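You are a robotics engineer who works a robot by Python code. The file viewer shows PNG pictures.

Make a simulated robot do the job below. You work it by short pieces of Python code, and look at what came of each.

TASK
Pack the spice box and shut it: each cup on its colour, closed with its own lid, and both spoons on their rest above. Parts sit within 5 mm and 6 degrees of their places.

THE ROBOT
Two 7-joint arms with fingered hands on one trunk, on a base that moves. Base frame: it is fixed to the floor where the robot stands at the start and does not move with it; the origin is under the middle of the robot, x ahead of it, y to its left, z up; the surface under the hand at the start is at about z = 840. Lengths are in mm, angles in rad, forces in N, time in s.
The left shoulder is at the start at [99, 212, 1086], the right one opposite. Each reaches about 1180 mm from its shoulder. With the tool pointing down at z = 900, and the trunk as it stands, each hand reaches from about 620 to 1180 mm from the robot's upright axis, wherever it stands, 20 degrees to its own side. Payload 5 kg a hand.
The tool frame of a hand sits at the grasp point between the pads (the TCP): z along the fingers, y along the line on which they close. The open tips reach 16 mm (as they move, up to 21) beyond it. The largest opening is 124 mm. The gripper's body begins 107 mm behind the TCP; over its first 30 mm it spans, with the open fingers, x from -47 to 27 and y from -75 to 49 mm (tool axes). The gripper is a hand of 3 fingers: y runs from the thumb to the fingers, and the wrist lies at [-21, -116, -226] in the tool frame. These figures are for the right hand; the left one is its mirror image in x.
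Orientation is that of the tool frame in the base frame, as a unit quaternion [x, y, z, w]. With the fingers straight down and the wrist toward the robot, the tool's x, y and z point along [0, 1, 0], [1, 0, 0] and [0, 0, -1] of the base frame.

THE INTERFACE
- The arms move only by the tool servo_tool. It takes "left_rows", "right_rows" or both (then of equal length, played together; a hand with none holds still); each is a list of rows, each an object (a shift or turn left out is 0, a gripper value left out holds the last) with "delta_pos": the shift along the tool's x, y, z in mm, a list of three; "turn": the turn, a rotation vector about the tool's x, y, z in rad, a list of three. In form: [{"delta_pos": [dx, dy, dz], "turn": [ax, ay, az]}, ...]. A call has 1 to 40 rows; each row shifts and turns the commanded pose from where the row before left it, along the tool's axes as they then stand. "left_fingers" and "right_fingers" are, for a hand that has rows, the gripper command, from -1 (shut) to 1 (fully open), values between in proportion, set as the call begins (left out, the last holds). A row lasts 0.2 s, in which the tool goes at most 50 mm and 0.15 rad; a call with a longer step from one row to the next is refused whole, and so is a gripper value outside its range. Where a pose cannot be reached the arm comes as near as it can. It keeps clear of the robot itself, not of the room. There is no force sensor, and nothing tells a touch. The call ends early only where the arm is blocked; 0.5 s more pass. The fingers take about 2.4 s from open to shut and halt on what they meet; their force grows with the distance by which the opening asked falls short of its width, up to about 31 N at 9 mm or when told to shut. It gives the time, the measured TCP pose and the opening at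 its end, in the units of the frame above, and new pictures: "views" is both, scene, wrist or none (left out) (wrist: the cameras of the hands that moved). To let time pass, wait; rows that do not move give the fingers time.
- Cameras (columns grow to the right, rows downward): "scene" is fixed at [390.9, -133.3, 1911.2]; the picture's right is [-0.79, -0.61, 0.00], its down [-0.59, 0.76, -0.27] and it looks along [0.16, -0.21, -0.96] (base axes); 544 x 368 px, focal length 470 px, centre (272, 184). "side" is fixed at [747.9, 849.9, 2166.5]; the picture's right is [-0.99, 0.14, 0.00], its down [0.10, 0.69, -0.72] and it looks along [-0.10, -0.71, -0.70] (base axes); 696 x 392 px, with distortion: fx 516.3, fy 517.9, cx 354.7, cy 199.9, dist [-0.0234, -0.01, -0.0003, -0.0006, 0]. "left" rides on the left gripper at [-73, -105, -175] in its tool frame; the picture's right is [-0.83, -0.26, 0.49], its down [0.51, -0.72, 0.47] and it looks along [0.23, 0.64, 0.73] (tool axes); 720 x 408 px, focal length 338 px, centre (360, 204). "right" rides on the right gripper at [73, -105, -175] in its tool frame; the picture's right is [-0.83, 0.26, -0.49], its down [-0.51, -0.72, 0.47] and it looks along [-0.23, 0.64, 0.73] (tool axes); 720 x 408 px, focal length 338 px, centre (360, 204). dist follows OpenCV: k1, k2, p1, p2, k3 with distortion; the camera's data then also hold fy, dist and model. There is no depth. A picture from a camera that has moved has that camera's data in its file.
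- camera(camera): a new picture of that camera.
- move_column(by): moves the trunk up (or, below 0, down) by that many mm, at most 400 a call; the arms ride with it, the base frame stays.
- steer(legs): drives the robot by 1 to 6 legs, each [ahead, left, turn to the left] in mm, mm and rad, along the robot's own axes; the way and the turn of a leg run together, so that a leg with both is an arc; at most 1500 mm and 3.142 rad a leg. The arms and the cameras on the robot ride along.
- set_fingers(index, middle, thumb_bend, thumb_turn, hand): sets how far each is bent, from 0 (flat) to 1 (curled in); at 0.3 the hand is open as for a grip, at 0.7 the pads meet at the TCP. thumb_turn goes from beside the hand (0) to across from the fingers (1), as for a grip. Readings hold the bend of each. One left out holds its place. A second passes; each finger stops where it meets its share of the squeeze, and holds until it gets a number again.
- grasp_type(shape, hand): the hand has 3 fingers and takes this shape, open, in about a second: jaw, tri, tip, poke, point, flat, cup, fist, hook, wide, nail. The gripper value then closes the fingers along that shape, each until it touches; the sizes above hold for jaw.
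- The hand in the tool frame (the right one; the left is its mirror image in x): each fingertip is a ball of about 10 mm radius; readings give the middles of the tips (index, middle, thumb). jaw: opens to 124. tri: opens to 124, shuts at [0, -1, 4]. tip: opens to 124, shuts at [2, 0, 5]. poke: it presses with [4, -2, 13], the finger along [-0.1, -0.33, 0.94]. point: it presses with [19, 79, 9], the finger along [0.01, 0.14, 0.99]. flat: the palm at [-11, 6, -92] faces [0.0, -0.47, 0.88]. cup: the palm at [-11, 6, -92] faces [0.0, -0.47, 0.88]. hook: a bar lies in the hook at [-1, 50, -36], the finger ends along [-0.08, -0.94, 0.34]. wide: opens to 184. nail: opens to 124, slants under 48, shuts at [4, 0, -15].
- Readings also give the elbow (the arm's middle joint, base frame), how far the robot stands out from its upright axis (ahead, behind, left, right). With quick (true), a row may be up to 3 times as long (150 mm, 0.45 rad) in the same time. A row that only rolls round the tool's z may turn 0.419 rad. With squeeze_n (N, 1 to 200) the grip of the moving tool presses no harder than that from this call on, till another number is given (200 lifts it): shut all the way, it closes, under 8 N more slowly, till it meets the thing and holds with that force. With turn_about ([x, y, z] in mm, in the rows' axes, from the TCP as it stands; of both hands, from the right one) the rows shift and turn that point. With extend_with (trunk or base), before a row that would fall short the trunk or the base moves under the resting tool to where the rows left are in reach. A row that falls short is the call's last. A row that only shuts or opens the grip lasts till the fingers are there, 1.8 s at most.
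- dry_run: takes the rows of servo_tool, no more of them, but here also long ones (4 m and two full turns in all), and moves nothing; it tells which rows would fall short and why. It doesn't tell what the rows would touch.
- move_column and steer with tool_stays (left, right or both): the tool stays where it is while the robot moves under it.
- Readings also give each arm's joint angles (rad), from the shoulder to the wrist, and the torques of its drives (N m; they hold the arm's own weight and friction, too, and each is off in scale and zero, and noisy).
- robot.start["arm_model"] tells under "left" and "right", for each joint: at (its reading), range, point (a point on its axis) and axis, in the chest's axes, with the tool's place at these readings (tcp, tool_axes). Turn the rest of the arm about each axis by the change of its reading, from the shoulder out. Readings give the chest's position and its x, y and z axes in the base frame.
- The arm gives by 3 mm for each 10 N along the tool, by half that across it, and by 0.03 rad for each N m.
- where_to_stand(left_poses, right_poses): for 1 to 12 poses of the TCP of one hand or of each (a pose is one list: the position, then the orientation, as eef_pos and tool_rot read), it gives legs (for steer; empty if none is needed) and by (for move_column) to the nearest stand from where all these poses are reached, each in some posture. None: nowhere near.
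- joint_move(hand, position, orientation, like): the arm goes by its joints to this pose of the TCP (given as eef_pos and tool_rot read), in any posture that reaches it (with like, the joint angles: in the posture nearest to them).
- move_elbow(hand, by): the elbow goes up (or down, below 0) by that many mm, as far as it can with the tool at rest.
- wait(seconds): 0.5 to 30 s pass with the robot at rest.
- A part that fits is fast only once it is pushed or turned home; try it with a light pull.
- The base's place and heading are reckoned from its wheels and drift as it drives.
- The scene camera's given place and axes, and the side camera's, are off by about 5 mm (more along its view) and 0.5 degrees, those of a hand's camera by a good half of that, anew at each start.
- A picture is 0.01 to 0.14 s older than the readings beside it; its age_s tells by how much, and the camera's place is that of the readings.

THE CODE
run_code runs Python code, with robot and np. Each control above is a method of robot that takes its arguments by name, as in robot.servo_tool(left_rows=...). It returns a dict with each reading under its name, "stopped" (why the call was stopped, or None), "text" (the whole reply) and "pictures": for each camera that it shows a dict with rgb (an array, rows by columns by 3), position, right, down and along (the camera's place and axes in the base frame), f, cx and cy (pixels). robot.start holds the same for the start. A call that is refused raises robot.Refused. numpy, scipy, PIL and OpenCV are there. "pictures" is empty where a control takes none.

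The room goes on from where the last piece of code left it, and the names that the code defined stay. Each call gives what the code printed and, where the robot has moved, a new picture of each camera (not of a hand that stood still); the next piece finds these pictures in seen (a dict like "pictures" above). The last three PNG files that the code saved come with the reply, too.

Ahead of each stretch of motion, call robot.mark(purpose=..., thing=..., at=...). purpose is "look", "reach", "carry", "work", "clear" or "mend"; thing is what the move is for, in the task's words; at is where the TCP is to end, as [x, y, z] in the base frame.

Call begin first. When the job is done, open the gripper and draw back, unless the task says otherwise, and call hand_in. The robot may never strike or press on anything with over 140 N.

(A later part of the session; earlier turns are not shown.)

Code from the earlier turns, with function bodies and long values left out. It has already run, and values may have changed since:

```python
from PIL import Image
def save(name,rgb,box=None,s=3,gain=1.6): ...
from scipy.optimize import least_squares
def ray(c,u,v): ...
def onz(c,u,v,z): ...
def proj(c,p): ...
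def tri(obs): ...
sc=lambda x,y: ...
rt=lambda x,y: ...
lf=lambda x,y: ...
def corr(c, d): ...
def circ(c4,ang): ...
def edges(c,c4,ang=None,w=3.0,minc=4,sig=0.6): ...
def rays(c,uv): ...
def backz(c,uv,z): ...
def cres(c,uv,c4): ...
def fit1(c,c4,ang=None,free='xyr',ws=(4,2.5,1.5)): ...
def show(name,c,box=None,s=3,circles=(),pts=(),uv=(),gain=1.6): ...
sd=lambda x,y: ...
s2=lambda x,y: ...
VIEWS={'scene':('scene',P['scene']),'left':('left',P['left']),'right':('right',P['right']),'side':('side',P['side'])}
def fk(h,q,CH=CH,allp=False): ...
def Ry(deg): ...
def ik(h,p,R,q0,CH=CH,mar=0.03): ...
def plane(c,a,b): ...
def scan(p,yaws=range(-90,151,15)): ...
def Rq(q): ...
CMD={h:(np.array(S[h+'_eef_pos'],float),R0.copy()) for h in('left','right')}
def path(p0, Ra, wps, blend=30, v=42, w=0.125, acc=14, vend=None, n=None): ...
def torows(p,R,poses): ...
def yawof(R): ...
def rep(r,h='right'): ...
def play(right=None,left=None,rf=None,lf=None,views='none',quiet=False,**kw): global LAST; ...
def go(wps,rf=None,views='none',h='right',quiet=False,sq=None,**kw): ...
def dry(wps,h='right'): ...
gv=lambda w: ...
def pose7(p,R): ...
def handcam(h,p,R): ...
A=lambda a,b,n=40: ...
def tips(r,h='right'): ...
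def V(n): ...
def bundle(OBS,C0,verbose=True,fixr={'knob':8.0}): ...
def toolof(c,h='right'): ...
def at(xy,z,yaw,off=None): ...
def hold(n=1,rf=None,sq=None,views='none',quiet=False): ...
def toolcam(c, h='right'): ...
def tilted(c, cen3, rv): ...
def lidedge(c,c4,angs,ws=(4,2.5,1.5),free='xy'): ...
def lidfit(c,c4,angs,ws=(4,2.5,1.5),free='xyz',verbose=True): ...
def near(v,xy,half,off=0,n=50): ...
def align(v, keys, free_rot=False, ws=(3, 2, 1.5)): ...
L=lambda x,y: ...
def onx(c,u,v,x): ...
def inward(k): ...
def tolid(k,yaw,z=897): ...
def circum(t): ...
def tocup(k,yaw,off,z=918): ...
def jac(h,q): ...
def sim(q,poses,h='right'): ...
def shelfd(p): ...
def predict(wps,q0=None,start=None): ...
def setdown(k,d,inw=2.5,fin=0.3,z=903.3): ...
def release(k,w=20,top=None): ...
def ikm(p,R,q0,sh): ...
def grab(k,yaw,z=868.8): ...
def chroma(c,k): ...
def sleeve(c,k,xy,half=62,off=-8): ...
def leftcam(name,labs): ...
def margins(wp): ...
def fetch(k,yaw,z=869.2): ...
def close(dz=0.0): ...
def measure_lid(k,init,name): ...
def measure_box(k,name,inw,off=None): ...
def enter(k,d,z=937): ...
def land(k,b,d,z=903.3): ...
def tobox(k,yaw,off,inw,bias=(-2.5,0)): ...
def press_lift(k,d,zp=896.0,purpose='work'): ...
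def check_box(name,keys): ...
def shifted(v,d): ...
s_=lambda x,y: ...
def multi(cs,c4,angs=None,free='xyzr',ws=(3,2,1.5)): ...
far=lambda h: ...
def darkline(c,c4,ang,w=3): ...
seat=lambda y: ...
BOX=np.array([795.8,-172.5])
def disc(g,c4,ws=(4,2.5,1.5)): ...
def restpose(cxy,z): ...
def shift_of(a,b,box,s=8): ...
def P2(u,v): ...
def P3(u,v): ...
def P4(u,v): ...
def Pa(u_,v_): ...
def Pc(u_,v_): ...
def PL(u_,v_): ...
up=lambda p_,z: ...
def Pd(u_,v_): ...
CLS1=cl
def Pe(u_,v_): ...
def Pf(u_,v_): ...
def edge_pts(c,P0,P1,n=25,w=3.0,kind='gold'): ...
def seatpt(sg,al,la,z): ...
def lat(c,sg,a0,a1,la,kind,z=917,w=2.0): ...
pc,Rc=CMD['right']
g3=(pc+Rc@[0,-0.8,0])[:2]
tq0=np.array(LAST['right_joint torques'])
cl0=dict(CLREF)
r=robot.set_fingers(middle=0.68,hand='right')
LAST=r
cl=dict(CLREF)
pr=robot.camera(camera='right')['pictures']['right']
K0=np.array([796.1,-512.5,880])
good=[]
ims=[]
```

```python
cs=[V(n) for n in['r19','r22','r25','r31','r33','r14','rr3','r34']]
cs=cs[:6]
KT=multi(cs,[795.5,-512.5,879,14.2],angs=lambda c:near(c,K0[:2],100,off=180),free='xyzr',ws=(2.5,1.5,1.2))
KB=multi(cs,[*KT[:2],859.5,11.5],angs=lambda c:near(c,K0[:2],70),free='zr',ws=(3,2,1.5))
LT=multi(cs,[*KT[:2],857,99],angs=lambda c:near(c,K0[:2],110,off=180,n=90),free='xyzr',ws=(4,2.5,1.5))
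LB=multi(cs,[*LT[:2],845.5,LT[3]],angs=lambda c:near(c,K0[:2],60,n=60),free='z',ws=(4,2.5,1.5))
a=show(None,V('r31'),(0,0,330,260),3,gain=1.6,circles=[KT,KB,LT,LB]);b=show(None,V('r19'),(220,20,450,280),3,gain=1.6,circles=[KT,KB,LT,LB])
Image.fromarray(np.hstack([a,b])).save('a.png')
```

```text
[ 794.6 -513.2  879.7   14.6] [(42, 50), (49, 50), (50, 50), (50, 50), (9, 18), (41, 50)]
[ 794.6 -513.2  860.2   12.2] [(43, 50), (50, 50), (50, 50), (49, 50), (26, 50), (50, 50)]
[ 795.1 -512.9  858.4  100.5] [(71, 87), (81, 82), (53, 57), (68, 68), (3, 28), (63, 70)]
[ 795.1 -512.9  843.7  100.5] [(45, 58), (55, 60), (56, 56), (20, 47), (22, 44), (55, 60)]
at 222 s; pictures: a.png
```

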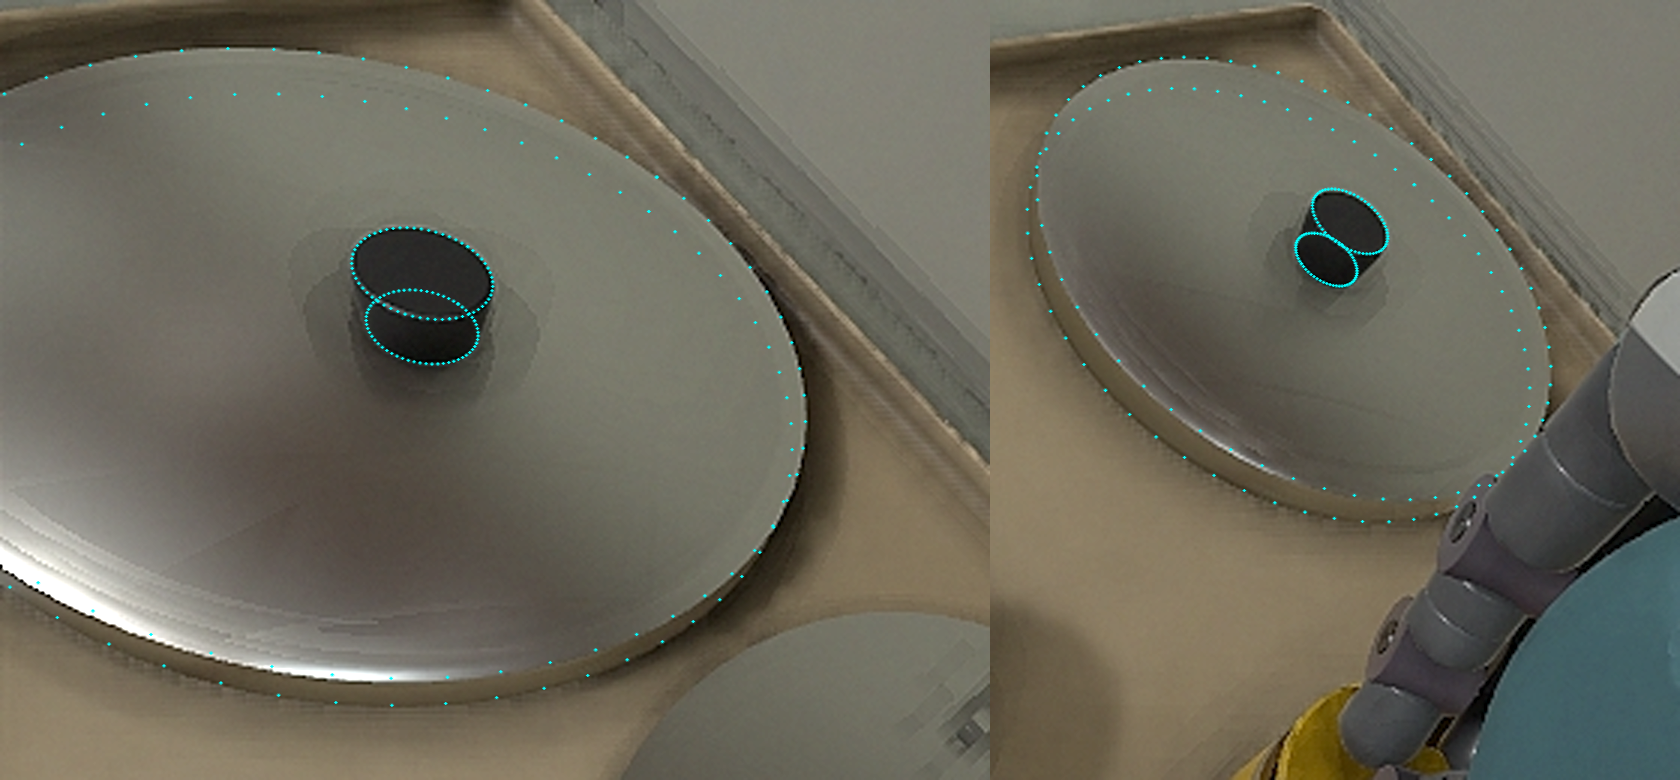

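```python
pc,Rc=CMD['right']
robot.mark(purpose='clear',thing='second spoon',at=[pc[0],pc[1],968])
r=play(right=[(pc+[0,0,dz],Rc) for dz in(1.5,6,16,32,45)],rf=gv(21),views='wrist')
pr=r['pictures']['right'];VIEWS['sp2j']=('right',pr)
cl=dict(CLREF);cl['rgb']=robot.camera(camera='left')['pictures']['left']['rgb']
cr=V('sp2j');qb,eb,mb=fit1(cr,[*BOX,932.3,96.5],np.linspace(0,6.28,200),free='xy',ws=(4,2,1.5));cr['position']=cr['position']-[*(qb[:2]-BOX),0]
print('spoon2 left');lat(cl,-1,18,72,-5,'gold');lat(cl,-1,18,55,3,'hi')
print('spoon2 right');lat(cr,-1,15,34,3,'gold');lat(cr,-1,15,34,-5,'hi')
show('a.png',cl,(470,55,610,175),9,gain=1.6);
LOFF=np.array([-4,1,0]);YL=8
pk,Rk=at([795.2,-513.2],905,YL,LOFF)
pc,Rc=CMD['right']
wp=[(np.array([795,-265,980.]),Ry(92)),(np.array([775,-410,970.]),Ry(36)),(up(pk,940),Rk),(pk,Rk)]
margins(wp);dry(wp+[(up(pk,877),Rk)])
```

```text
right t=223.7 stop=None pos=[ 820.3 -212.7  969.4] err=[ 0.1 -0.6  1.4] rot err=[-0.  -0.3 -0.1] yaw=121.6 w=21.0 tips=[[8.3, 19.6, 5.2], [-16.5, 21.0, 5.6], [0.0, -21.4, 5.1]] elbow=[465.4, -398.0, 1200.9] q=[-0.62, 2.428, 1.178, 1.07, 2.494, -1.688, -1.791]
spoon2 left
  along 18-72 gold: lateral -6.97 at 45, slope -1.6 deg; apparent shift per mm higher -1.03
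  along 18-55 hi: lateral 3.84 at 36, slope 0.1 deg; apparent shift per mm higher -1.01
spoon2 right
  along 15-34 gold: lateral 2.60 at 24, slope -2.0 deg; apparent shift per mm higher 0.46
  along 15-34 hi: lateral -5.93 at 24, slope -1.5 deg; apparent shift per mm higher 0.43
margin [0.54, 0.15, 1.39, 0.99, 0.36, 0.33, 1.24] shelf 201 end [-0.25, 1.87, 0.77, 1.48, 1.79, -0.82, -0.03]
every row is in reach
right fingertips at the last pose, as now bent (base frame): [[813.0, -500.0, 873.0], [816.0, -524.0, 873.0], [773.0, -514.0, 874.0]]
at 224 s; pictures: scene, right, side, a.png
```

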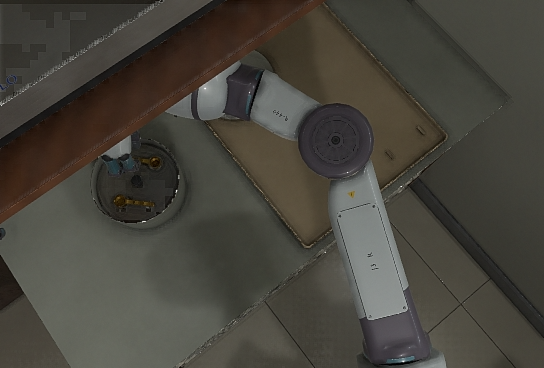

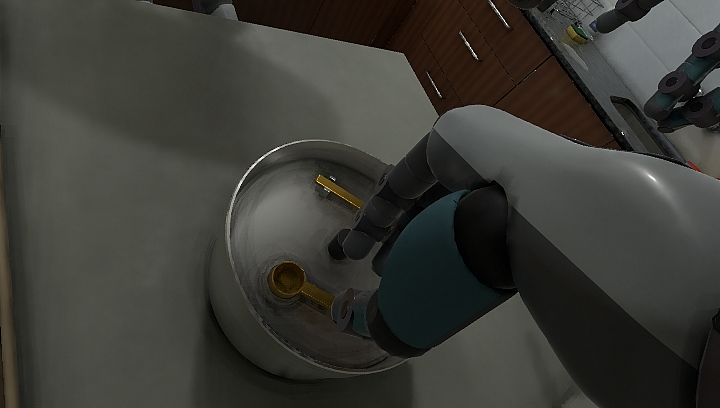

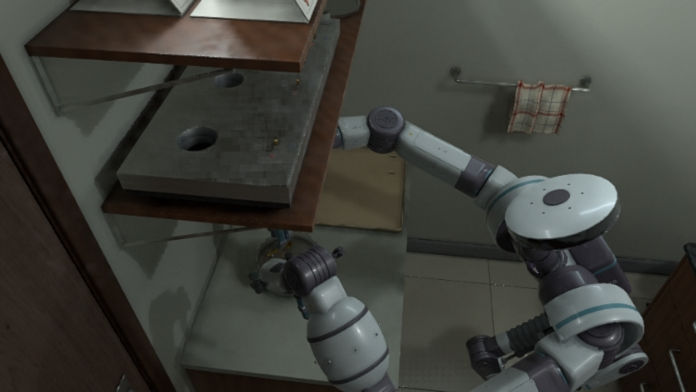

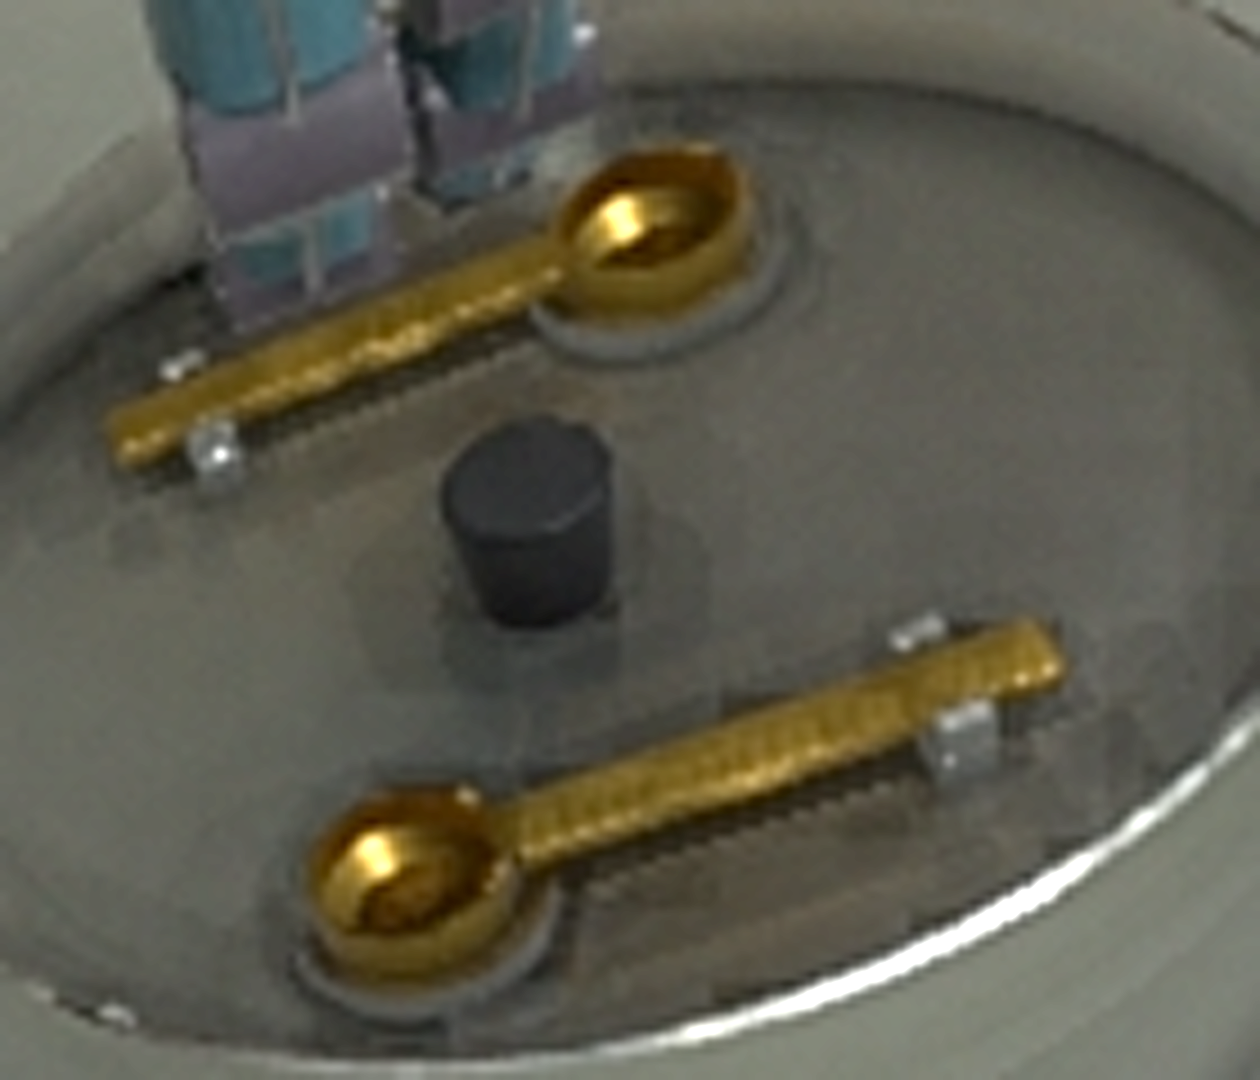

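```python
robot.mark(purpose='reach',thing='box lid',at=[pk[0],pk[1],877])
r=go(wp,rf=gv(52),blend=[50,60,25],views='wrist',vend=7)
pr=r['pictures']['right'];VIEWS['ld1']=('right',pr);c=V('ld1');pt,Rt=toolof(pr)
k1,e,m=fit1(c,KT,np.linspace(0,6.28,60),free='xy',ws=(4,2.5,1.5));print(k1,len(e),m,'in tool',Rt.T@(k1[:3]-pt))
l1,e,m=fit1(c,[*k1[:2],*LT[2:]],near(c,k1,120,off=180,n=90),free='xy',ws=(4,2.5,1.5));print(l1,len(e),m,'in tool',Rt.T@(l1[:3]-pt))
show('a.png',c,(130,130,500,408),4,gain=1.6,circles=[k1,l1]);
```

```text
right t=228.3 stop=None pos=[ 794.6 -512.4  905.8] err=[ 0.9 -3.   0.8] rot err=[ 0.2 -0.2  0. ] yaw=8.0 w=50.8 tips=[[8.3, 36.0, 4.8], [-15.9, 36.3, 5.6], [-0.5, -35.8, 3.9]] elbow=[238.1, -561.6, 1174.2] q=[-0.243, 1.866, 0.763, 1.475, 1.798, -0.812, -0.04]
[ 794.7 -512.6  879.7   14.6] 49 0.21170955515608447 in tool [-1.9  0.7 26.9]
[ 795.  -513.   858.4  100.5] 36 0.1700882005160568 in tool [-2.4  0.9 48.2]
at 228 s; pictures: scene, right, side, a.png
```

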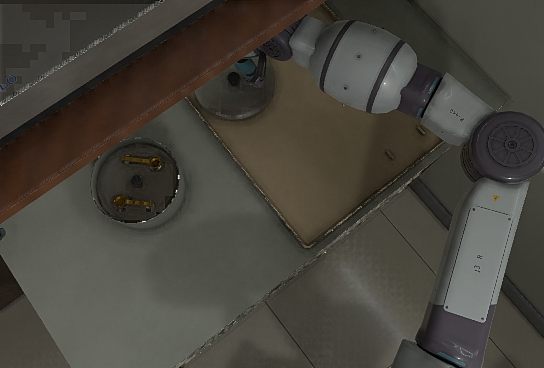

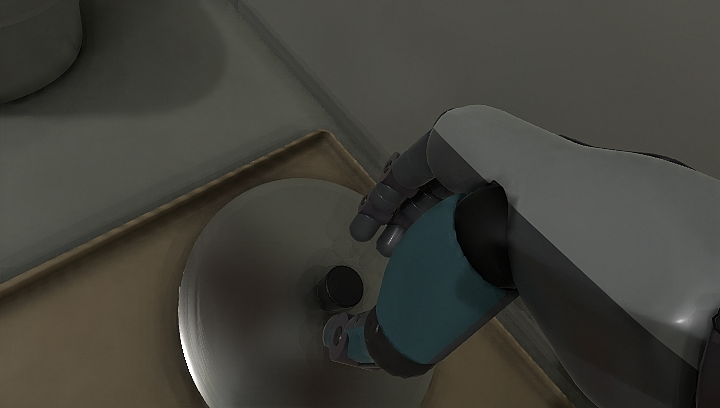

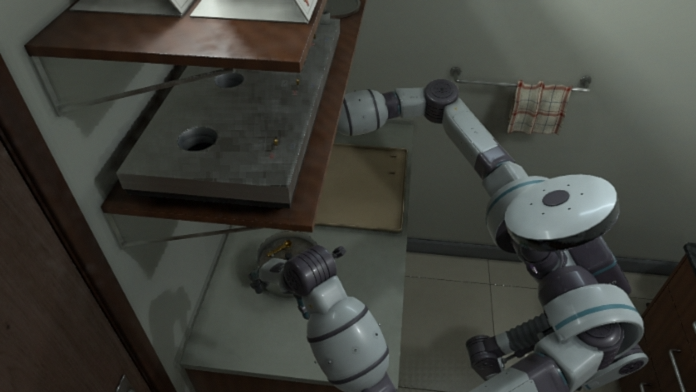

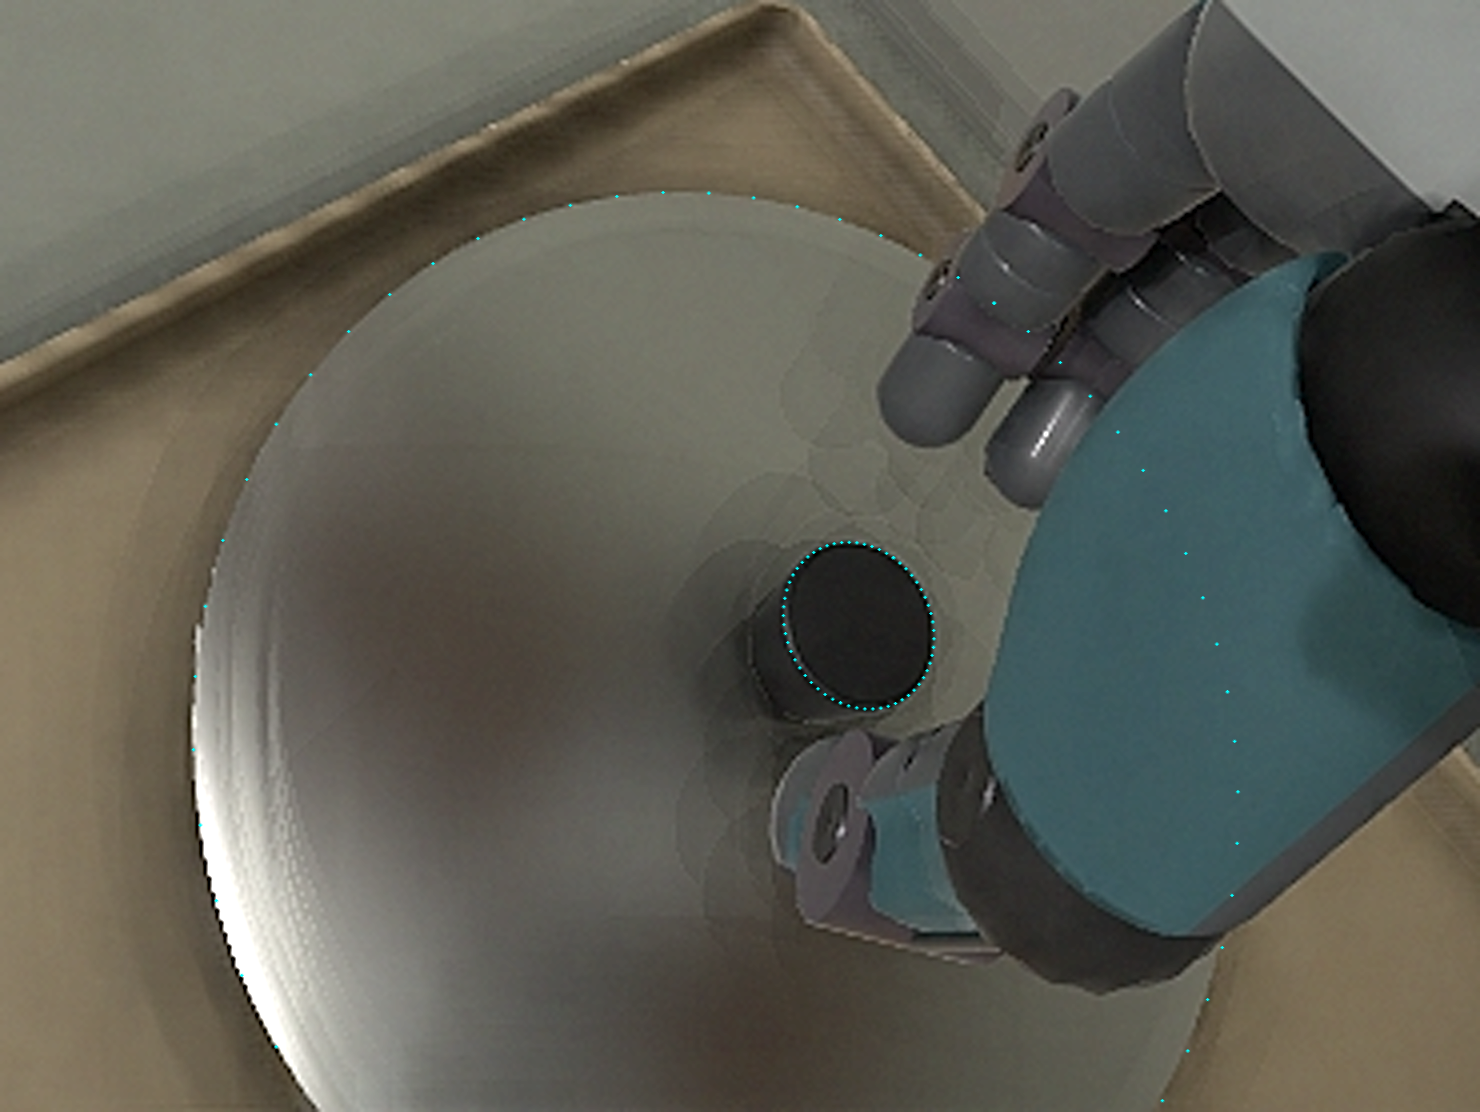

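```python
pc,Rc=CMD['right'];g4=(pc+Rc@[1.3,-0.2,0])[:2]
tq0=np.array(LAST['right_joint torques'])
r=go([(np.array([*g4,876.8]),Rc)],v=10,acc=5,vend=2.5,views='wrist')
print(np.array(r['right_joint torques'])-tq0)
pr=r['pictures']['right'];VIEWS['ld2']=('right',pr);c=V('ld2');pt,Rt=toolof(pr)
k2,e,m=fit1(c,k1,np.linspace(0,6.28,60),free='xy',ws=(3,2,1.5));kt=Rt.T@(k2[:3]-pt);print(k2,len(e),m,'in tool',kt)
if abs(kt[0]+4)<2.2 and abs(kt[1]-1)<2 and r['right_eef_pos'][2]<879.5:
    r=hold(4,rf=-1,sq=24,views='wrist');pr=r['pictures']['right'];VIEWS['ld3']=('right',pr)
    XL,_=disc(pr,[kt[0],kt[1],kt[2]+21.3,100.5])
show('a.png',toolcam(pr),(130,130,500,408),4,gain=1.6);
```

```text
right t=229.7 stop=None pos=[ 793.9 -510.4  877.9] err=[ 0.6 -2.3  1.1] rot err=[ 0.1 -0.1  0. ] yaw=8.0 w=50.8 tips=[[8.3, 36.0, 4.8], [-15.9, 36.3, 5.6], [-0.5, -35.8, 3.9]] elbow=[244.1, -562.9, 1167.5] q=[-0.278, 1.864, 0.745, 1.484, 1.791, -0.759, -0.033]
[ 0.3 -0.9  0.2 -0.7  0.3  0.  -0.1]
[ 795.  -513.7  879.7   14.6] 31 0.3706014660855638 in tool [-4.1  1.3 -1.8]
right t=232.0 stop=None pos=[ 794.  -510.5  877.5] err=[ 0.7 -2.4  0.7] rot err=[ 0.2 -0.2 -0. ] yaw=8.0 w=20.2 tips=[[8.4, 19.5, 4.9], [-15.7, 18.4, 4.9], [0.0, -20.2, 3.9]] elbow=[244.1, -562.9, 1167.5] q=[-0.278, 1.864, 0.745, 1.484, 1.789, -0.757, -0.033]
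disc in hand [-4.1 -0.2 18.9] tilt [0.3 0. ] 84 85
at 232 s; pictures: scene, right, side, a.png
```

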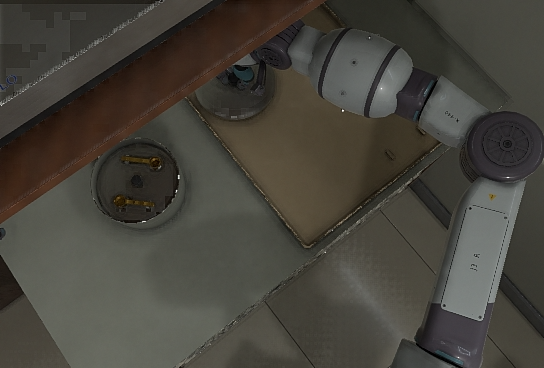

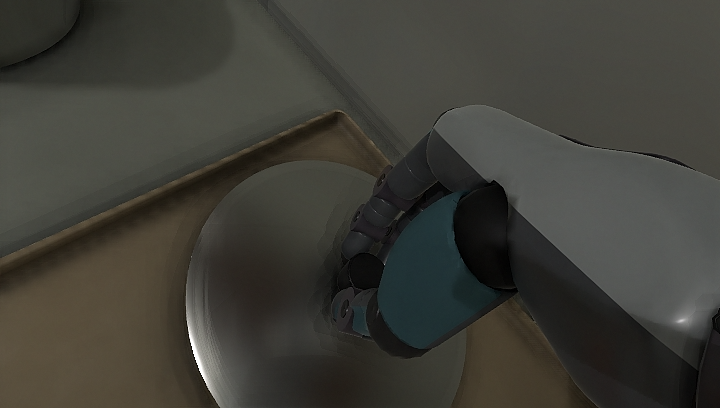

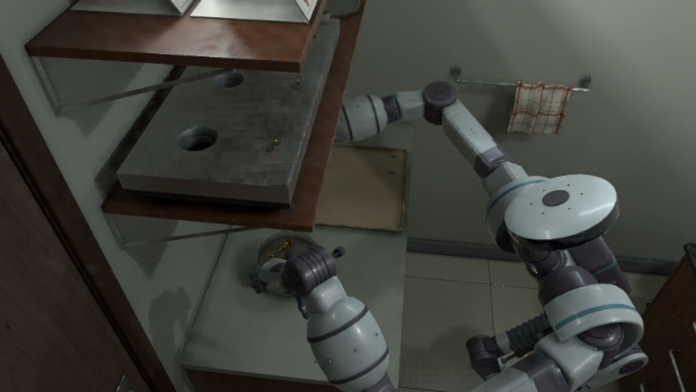

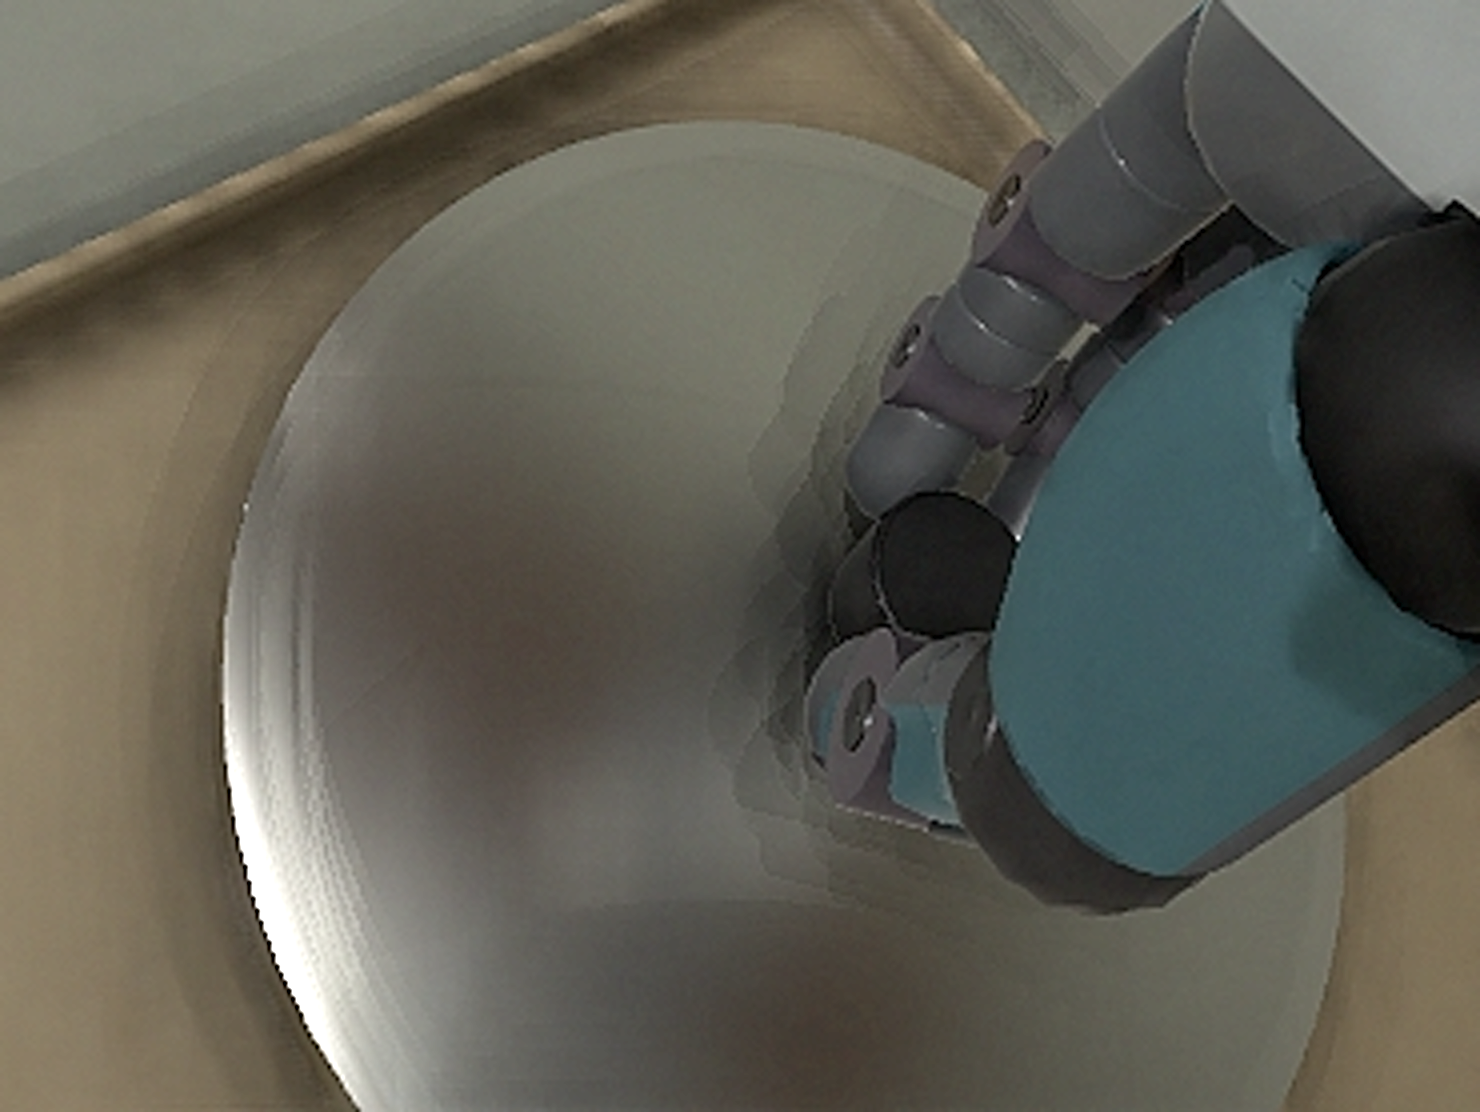

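```python
pc,Rc=CMD['right']
ph,Rh=at(BOX+[-1.5,0.3],981,YL,np.array([XL[0],XL[1],0]))
wp=[(up(pc,1005),Rc),(up(ph,1005),Rh),(ph,Rh)]
margins(wp)
ps=path(*CMD['right'],wp,blend=[60,20],v=32,acc=7,vend=5);print([np.round(p_).tolist() for p_,_ in ps])
robot.mark(purpose='carry',thing='box lid',at=[ph[0],ph[1],952])
r=play(right=ps,views='wrist')
pr=r['pictures']['right'];VIEWS['ld4']=('right',pr)
XL2,ct=disc(pr,[*XL[:3],100.5])
cl=dict(CLREF);cl['rgb']=robot.camera(camera='left')['pictures']['left']['rgb']
show('a.png',cl,(430,10,650,220),s=5,gain=1.4);
show('b.png',ct,(130,130,500,408),4,gain=1.6,circles=[[*XL2[:3],100.5]]);
```

```text
margin [0.89, 0.33, 1.77, 0.64, 1.05, 1.04, 2.17] shelf 165 end [-0.15, 2.24, 0.79, 1.87, 1.51, -0.84, 0.83]
[[793.0, -508.0, 882.0], [793.0, -508.0, 894.0], [793.0, -508.0, 913.0], [793.0, -508.0, 937.0], [793.0, -505.0, 967.0], [793.0, -489.0, 993.0], [793.0, -461.0, 1004.0], [793.0, -430.0, 1005.0], [793.0, -399.0, 1005.0], [794.0, -369.0, 1005.0], [794.0, -338.0, 1005.0], [794.0, -307.0, 1005.0], [794.0, -276.0, 1005.0], [794.0, -245.0, 1005.0], [794.0, -218.0, 1005.0], [794.0, -195.0, 1005.0], [794.0, -177.0, 1004.0], [794.0, -168.0, 994.0], [794.0, -168.0, 985.0], [794.0, -168.0, 981.0]]
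right t=236.4 stop=None pos=[ 793.6 -167.4  982. ] err=[-0.3  0.7  1. ] rot err=[ 0.2 -0.2  0. ] yaw=8.0 w=19.7 tips=[[8.4, 19.5, 4.9], [-14.7, 18.9, 4.6], [0.0, -20.2, 3.9]] elbow=[338.8, -471.8, 1292.5] q=[-0.148, 2.231, 0.789, 1.878, 1.506, -0.841, 0.826]
disc in hand [-4.1 -0.  18.9] tilt [ 0.8 -0. ] 72 77
at 236 s; pictures: scene, right, side, a.png, b.png
```

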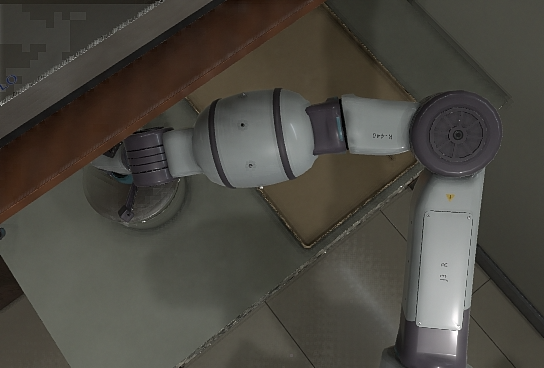

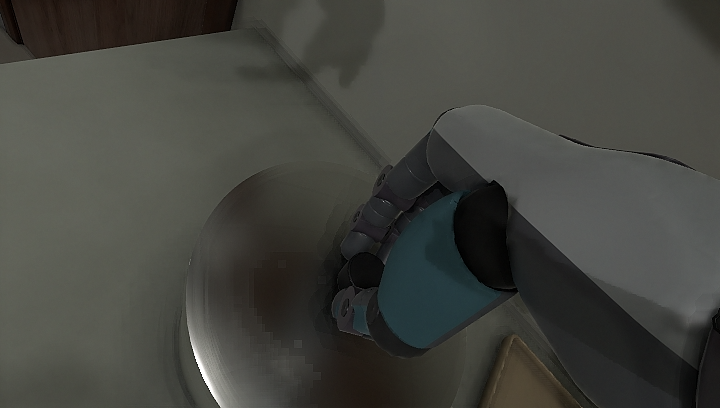

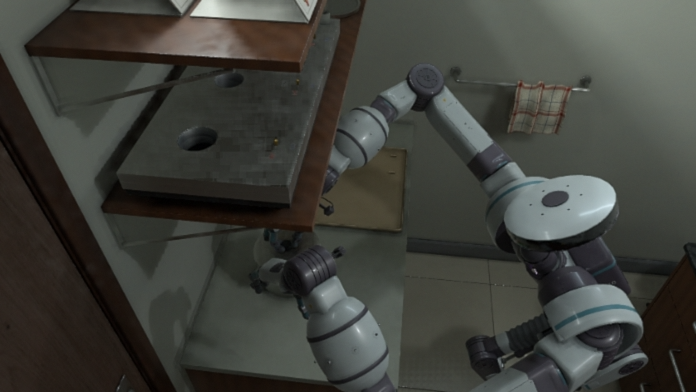

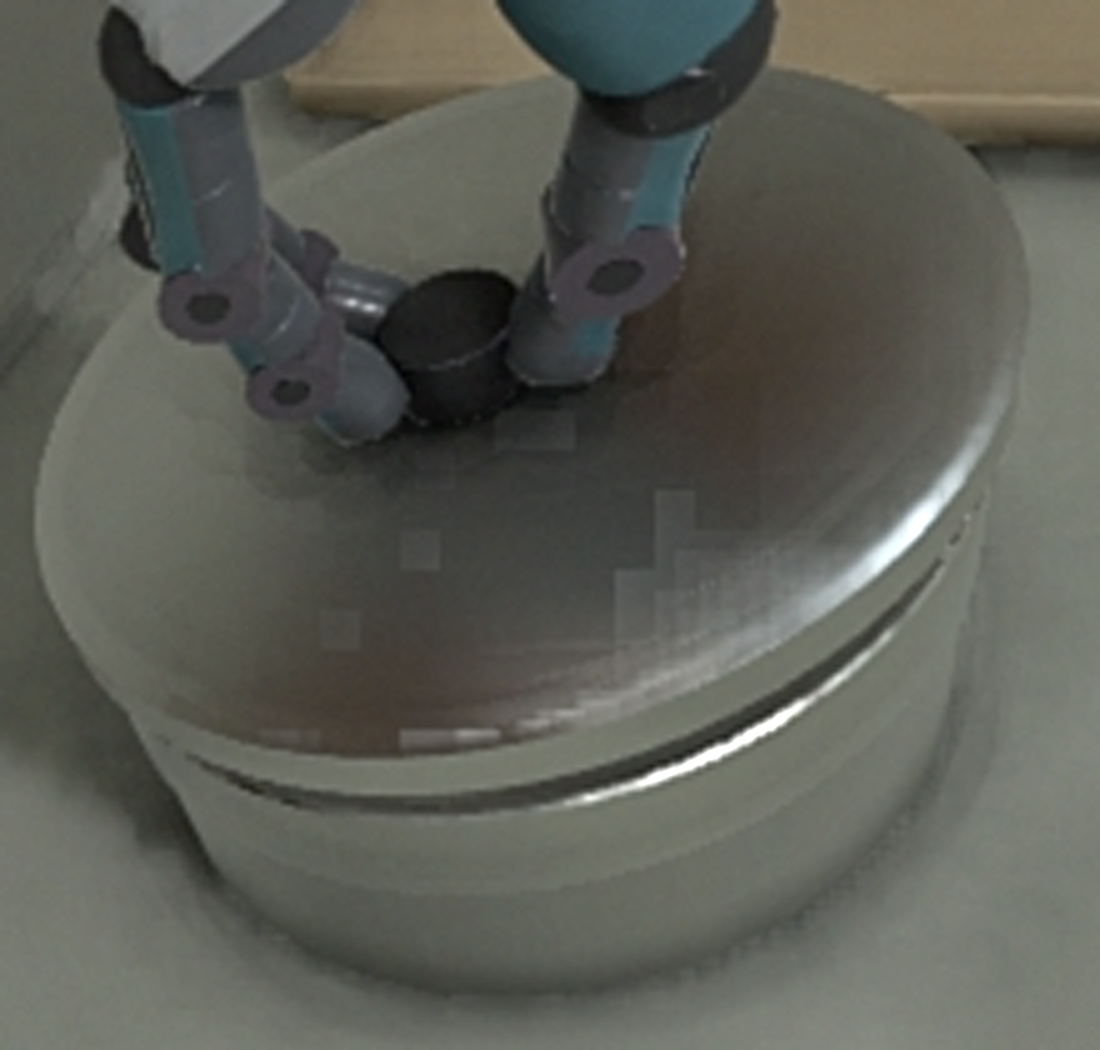

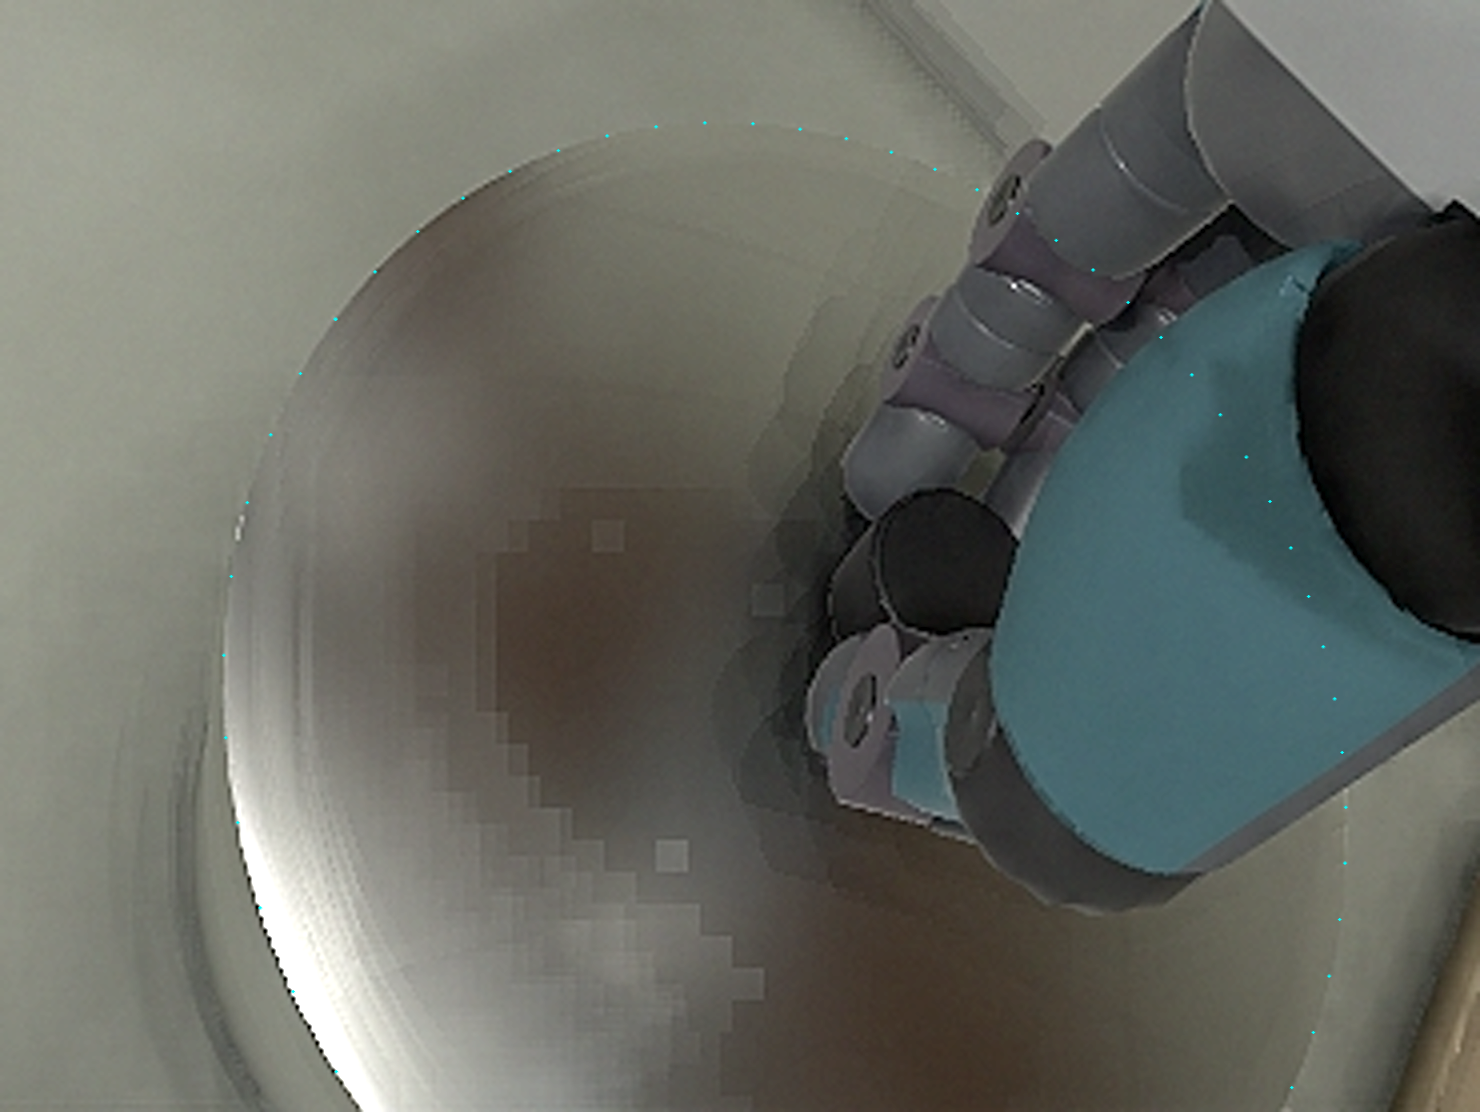

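```python
def lidfit(c,x0,r_=100.5,ws=(3,2,1.5),ang=None,fixz=False,fixt=False):
    x_=np.array([*x0,0,0.]);ang=np.linspace(0,6.28,200) if ang is None else ang
    for w in ws:
        ct=tilted(c,x_[:3],[x_[3],x_[4],0]);e=edges(ct,[*x_[:3],r_],ang,w,minc=3)
        f=lambda y:np.r_[cres(tilted(c,y[:3],[y[3],y[4],0]),e,[*y[:3],r_]),y[3:]/(0.002 if fixt else 0.1),(y[2]-x0[2])*(10 if fixz else 0.01)]
        s_=least_squares(f,x_,loss='cauchy',f_scale=.35);x_=s_.x
    res=s_.fun[:-3];print('lid-box',(x_[:2]-BOX).round(1),'z',round(x_[2],1),'tilt',np.degrees(x_[3:]).round(1),int((abs(res)<.6).sum()),len(res));return x_,e[abs(res)<.6]
pt,Rt=toolof(pr);print('from hand',pt+Rt@XL2[:3])
xa,ea=lidfit(cl,[*BOX,963.5]);xb,eb=lidfit(cl,[*BOX,963.5],fixz=True);xc,ec=lidfit(cl,[*BOX,963.5],fixt=True)
kk,e,m=fit1(cl,[*xa[:2],xa[2]+21.3,14.6],np.linspace(0,6.28,50),free='xy',ws=(2.5,1.5));print('knob',kk[:2]-BOX,len(e),m)
qb,e,m=fit1(CLS1,[*BOX,932.3,96.5],np.linspace(0,6.28,200),free='xy',ws=(2,1.5));print('rim earlier',qb[:2]-BOX,len(e),m)
qb,e,m=fit1(CLS1,[*BOX,932.3,96.5],np.linspace(0,6.28,200),free='xyzr',ws=(2,1.5));print('rim earlier',qb,len(e),m)
print(shift_of(CLS1,cl,(470,175,600,212)))
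show('a.png',cl,(430,10,650,220),s=6,gain=1.4,circles=[[*xa[:3],100.5],[*xa[:2],xa[2]-13,100.5],[*BOX,932.3,96.5],kk],uv=ea);
VIEWS['sL']=('scene',robot.camera(camera='scene')['pictures']['scene']);cs_=V('sL')
show('b.png',cs_,(70,125,200,240),9,gain=1.7,circles=[[*xa[:3],100.5]]);
```

```text
from hand [ 795.1 -173.8  962.4]
lid-box [0.5 2. ] z 964.7 tilt [-0.3  0.8] 157 172
lid-box [0.5 2. ] z 964.6 tilt [-0.4  0.8] 158 172
lid-box [0.5 2. ] z 964.7 tilt [-0.3  0.7] 157 172
knob [0.8 2.4] 41 0.19788740968262905
rim earlier [ 0.2 -0.7] 135 0.33958740341267984
rim earlier [ 1629.8 -2338.  -1525.    786.6] 137 0.3642092977405046
([0.25, 0.12], 0.99)
at 236 s; pictures: a.png, b.png
```

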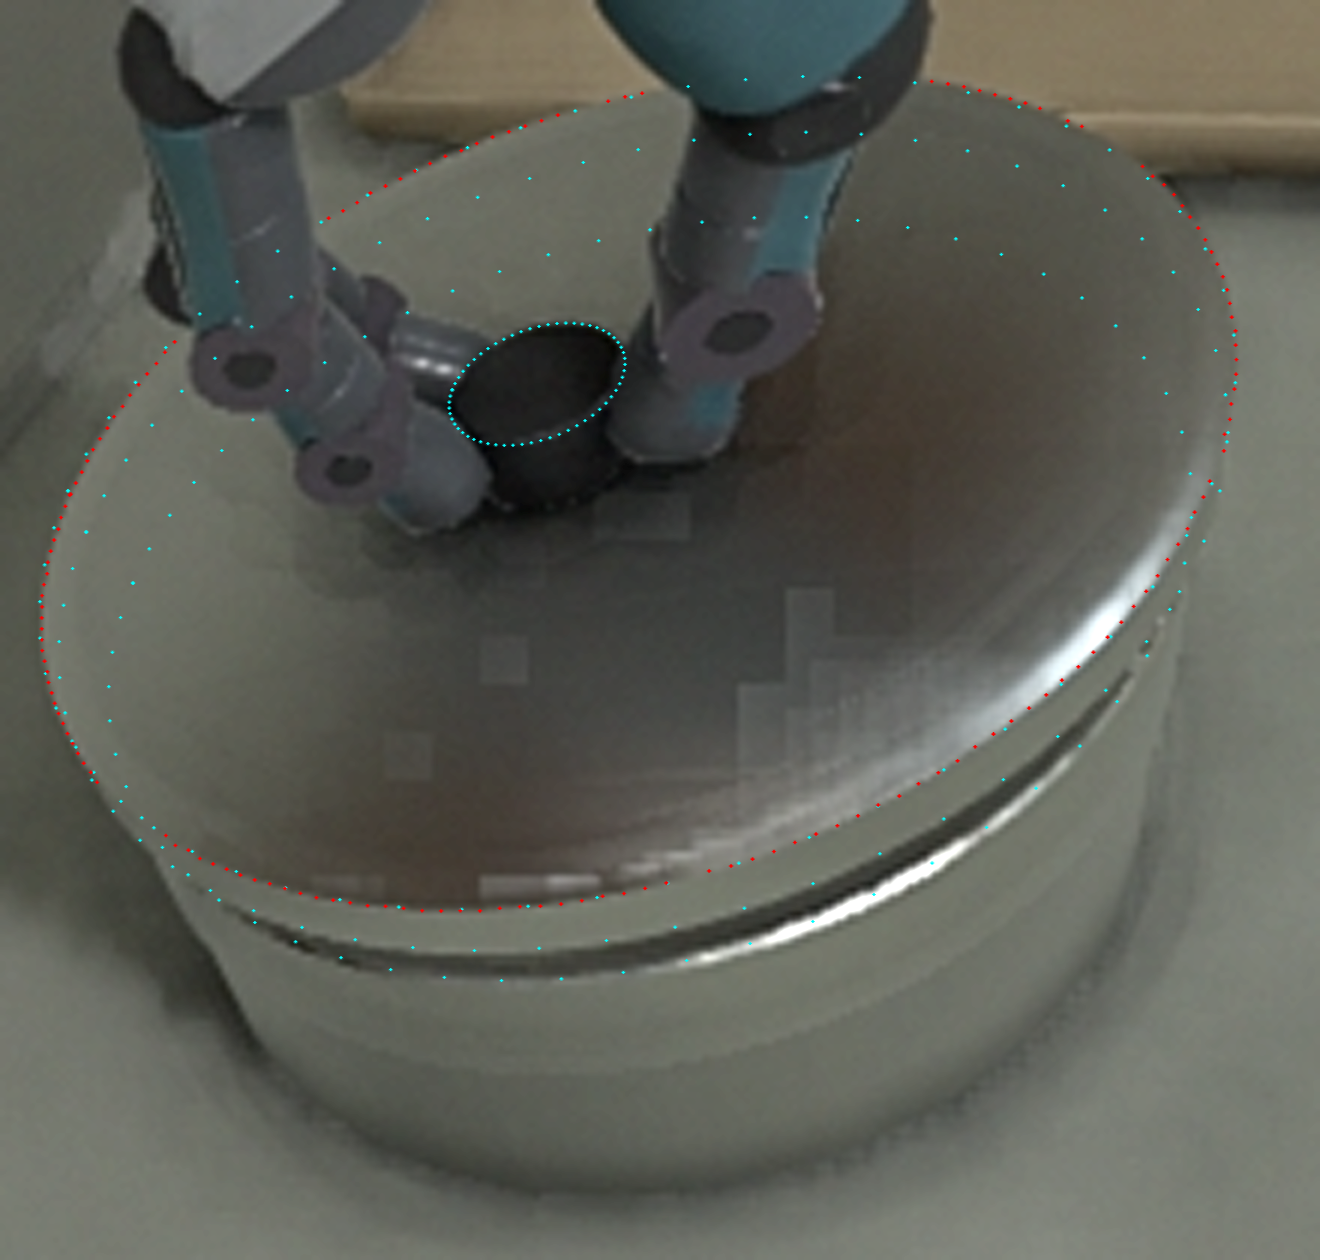

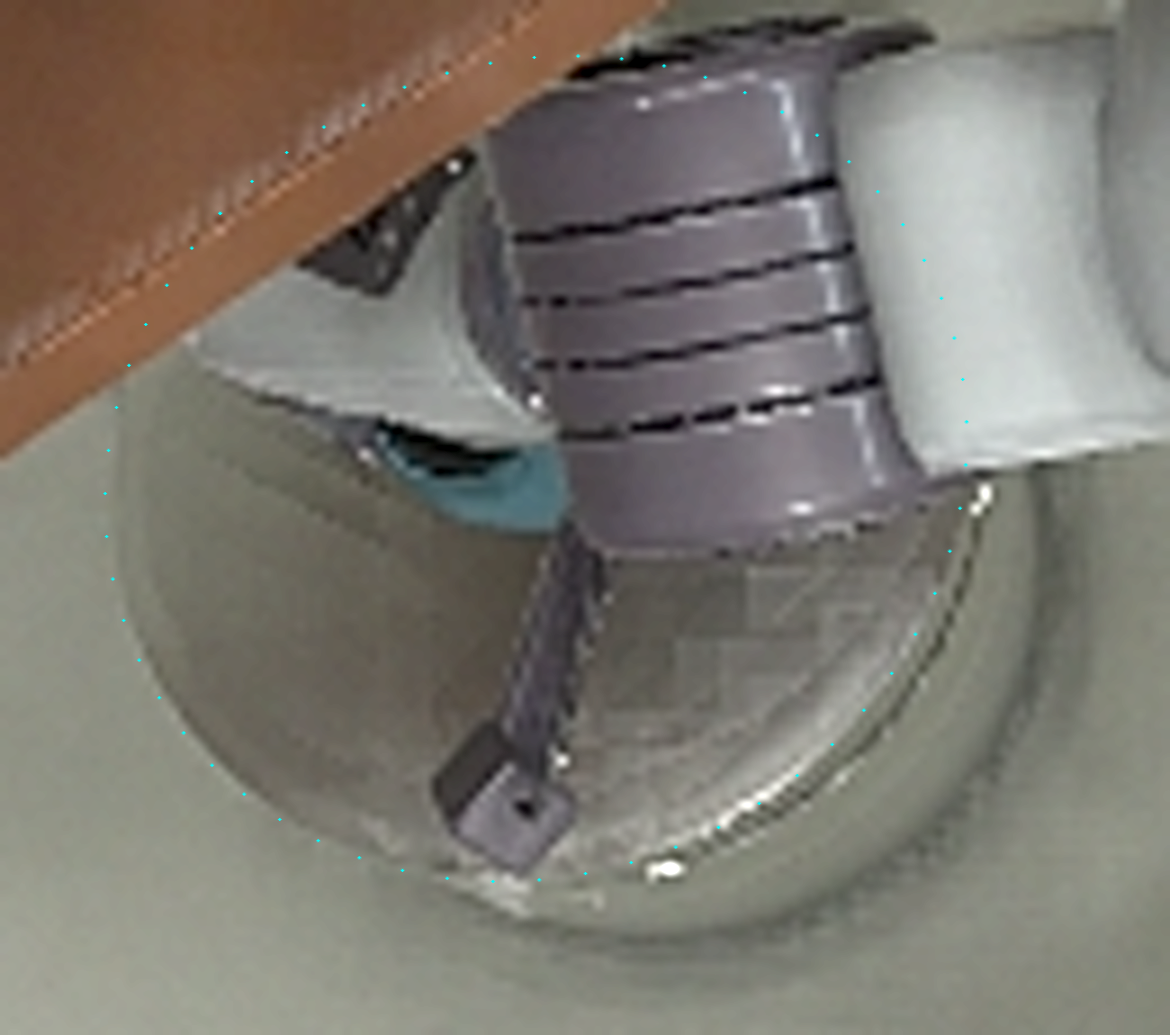

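```python
def avgpic(name,n=6):
    ps_=[robot.camera(camera=name)['pictures'][name] for _ in range(n)];o=dict(ps_[0]);o['rgb']=np.mean([p_['rgb'].astype(float) for p_ in ps_],0).round().astype(np.uint8);return o
VIEWS['sL']=('scene',avgpic('scene'));cs_=V('sL')
allA=np.linspace(0,6.28,200)
outs=[]
for n in('sS','sX'):
    qb,e0,m=fit1(V(n),[*BOX,932.3,96.5],A(20,300,120),free='xy',ws=(2,1.5));print(n,'rim',qb[:2]-BOX,len(e0),m)
ql,e,m=fit1(cs_,[BOX[0],BOX[1],964.6,100.5],A(25,200,120),free='xy',ws=(2,1.5));print('lid',ql[:2]-BOX,len(e),m)
ql2,e2,m=fit1(cs_,[BOX[0],BOX[1],964.6,100.5],A(25,200,120),free='xyr',ws=(2,1.5));print('lid',ql2[:2]-BOX,ql2[3],len(e2),m)
qb,e0,m=fit1(V('sS'),[*BOX,932.3,96.5],A(20,300,120),free='xyr',ws=(2,1.5));print('rim',qb[:2]-BOX,qb[3],len(e0),m)
Image.fromarray(np.hstack([show(None,cs_,(75,130,195,235),8,gain=1.7,circles=[ql],uv=e),show(None,V('sS'),(75,130,195,235),8,gain=1.7,circles=[qb],uv=e0)])).save('a.png')
```

```text
sS rim [ 0.6 -0.3] 88 0.35238644879189285
sX rim [ 0.7 -0.1] 89 0.3435334478487916
lid [-0.5  0.6] 95 0.1209017967138019
lid [-0.3 -0.5] 101.4158194868885 100 0.15973938648296582
rim [-0.4 -0.1] 95.60917246033856 84 0.365284536923051
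at 236 s; pictures: a.png
```

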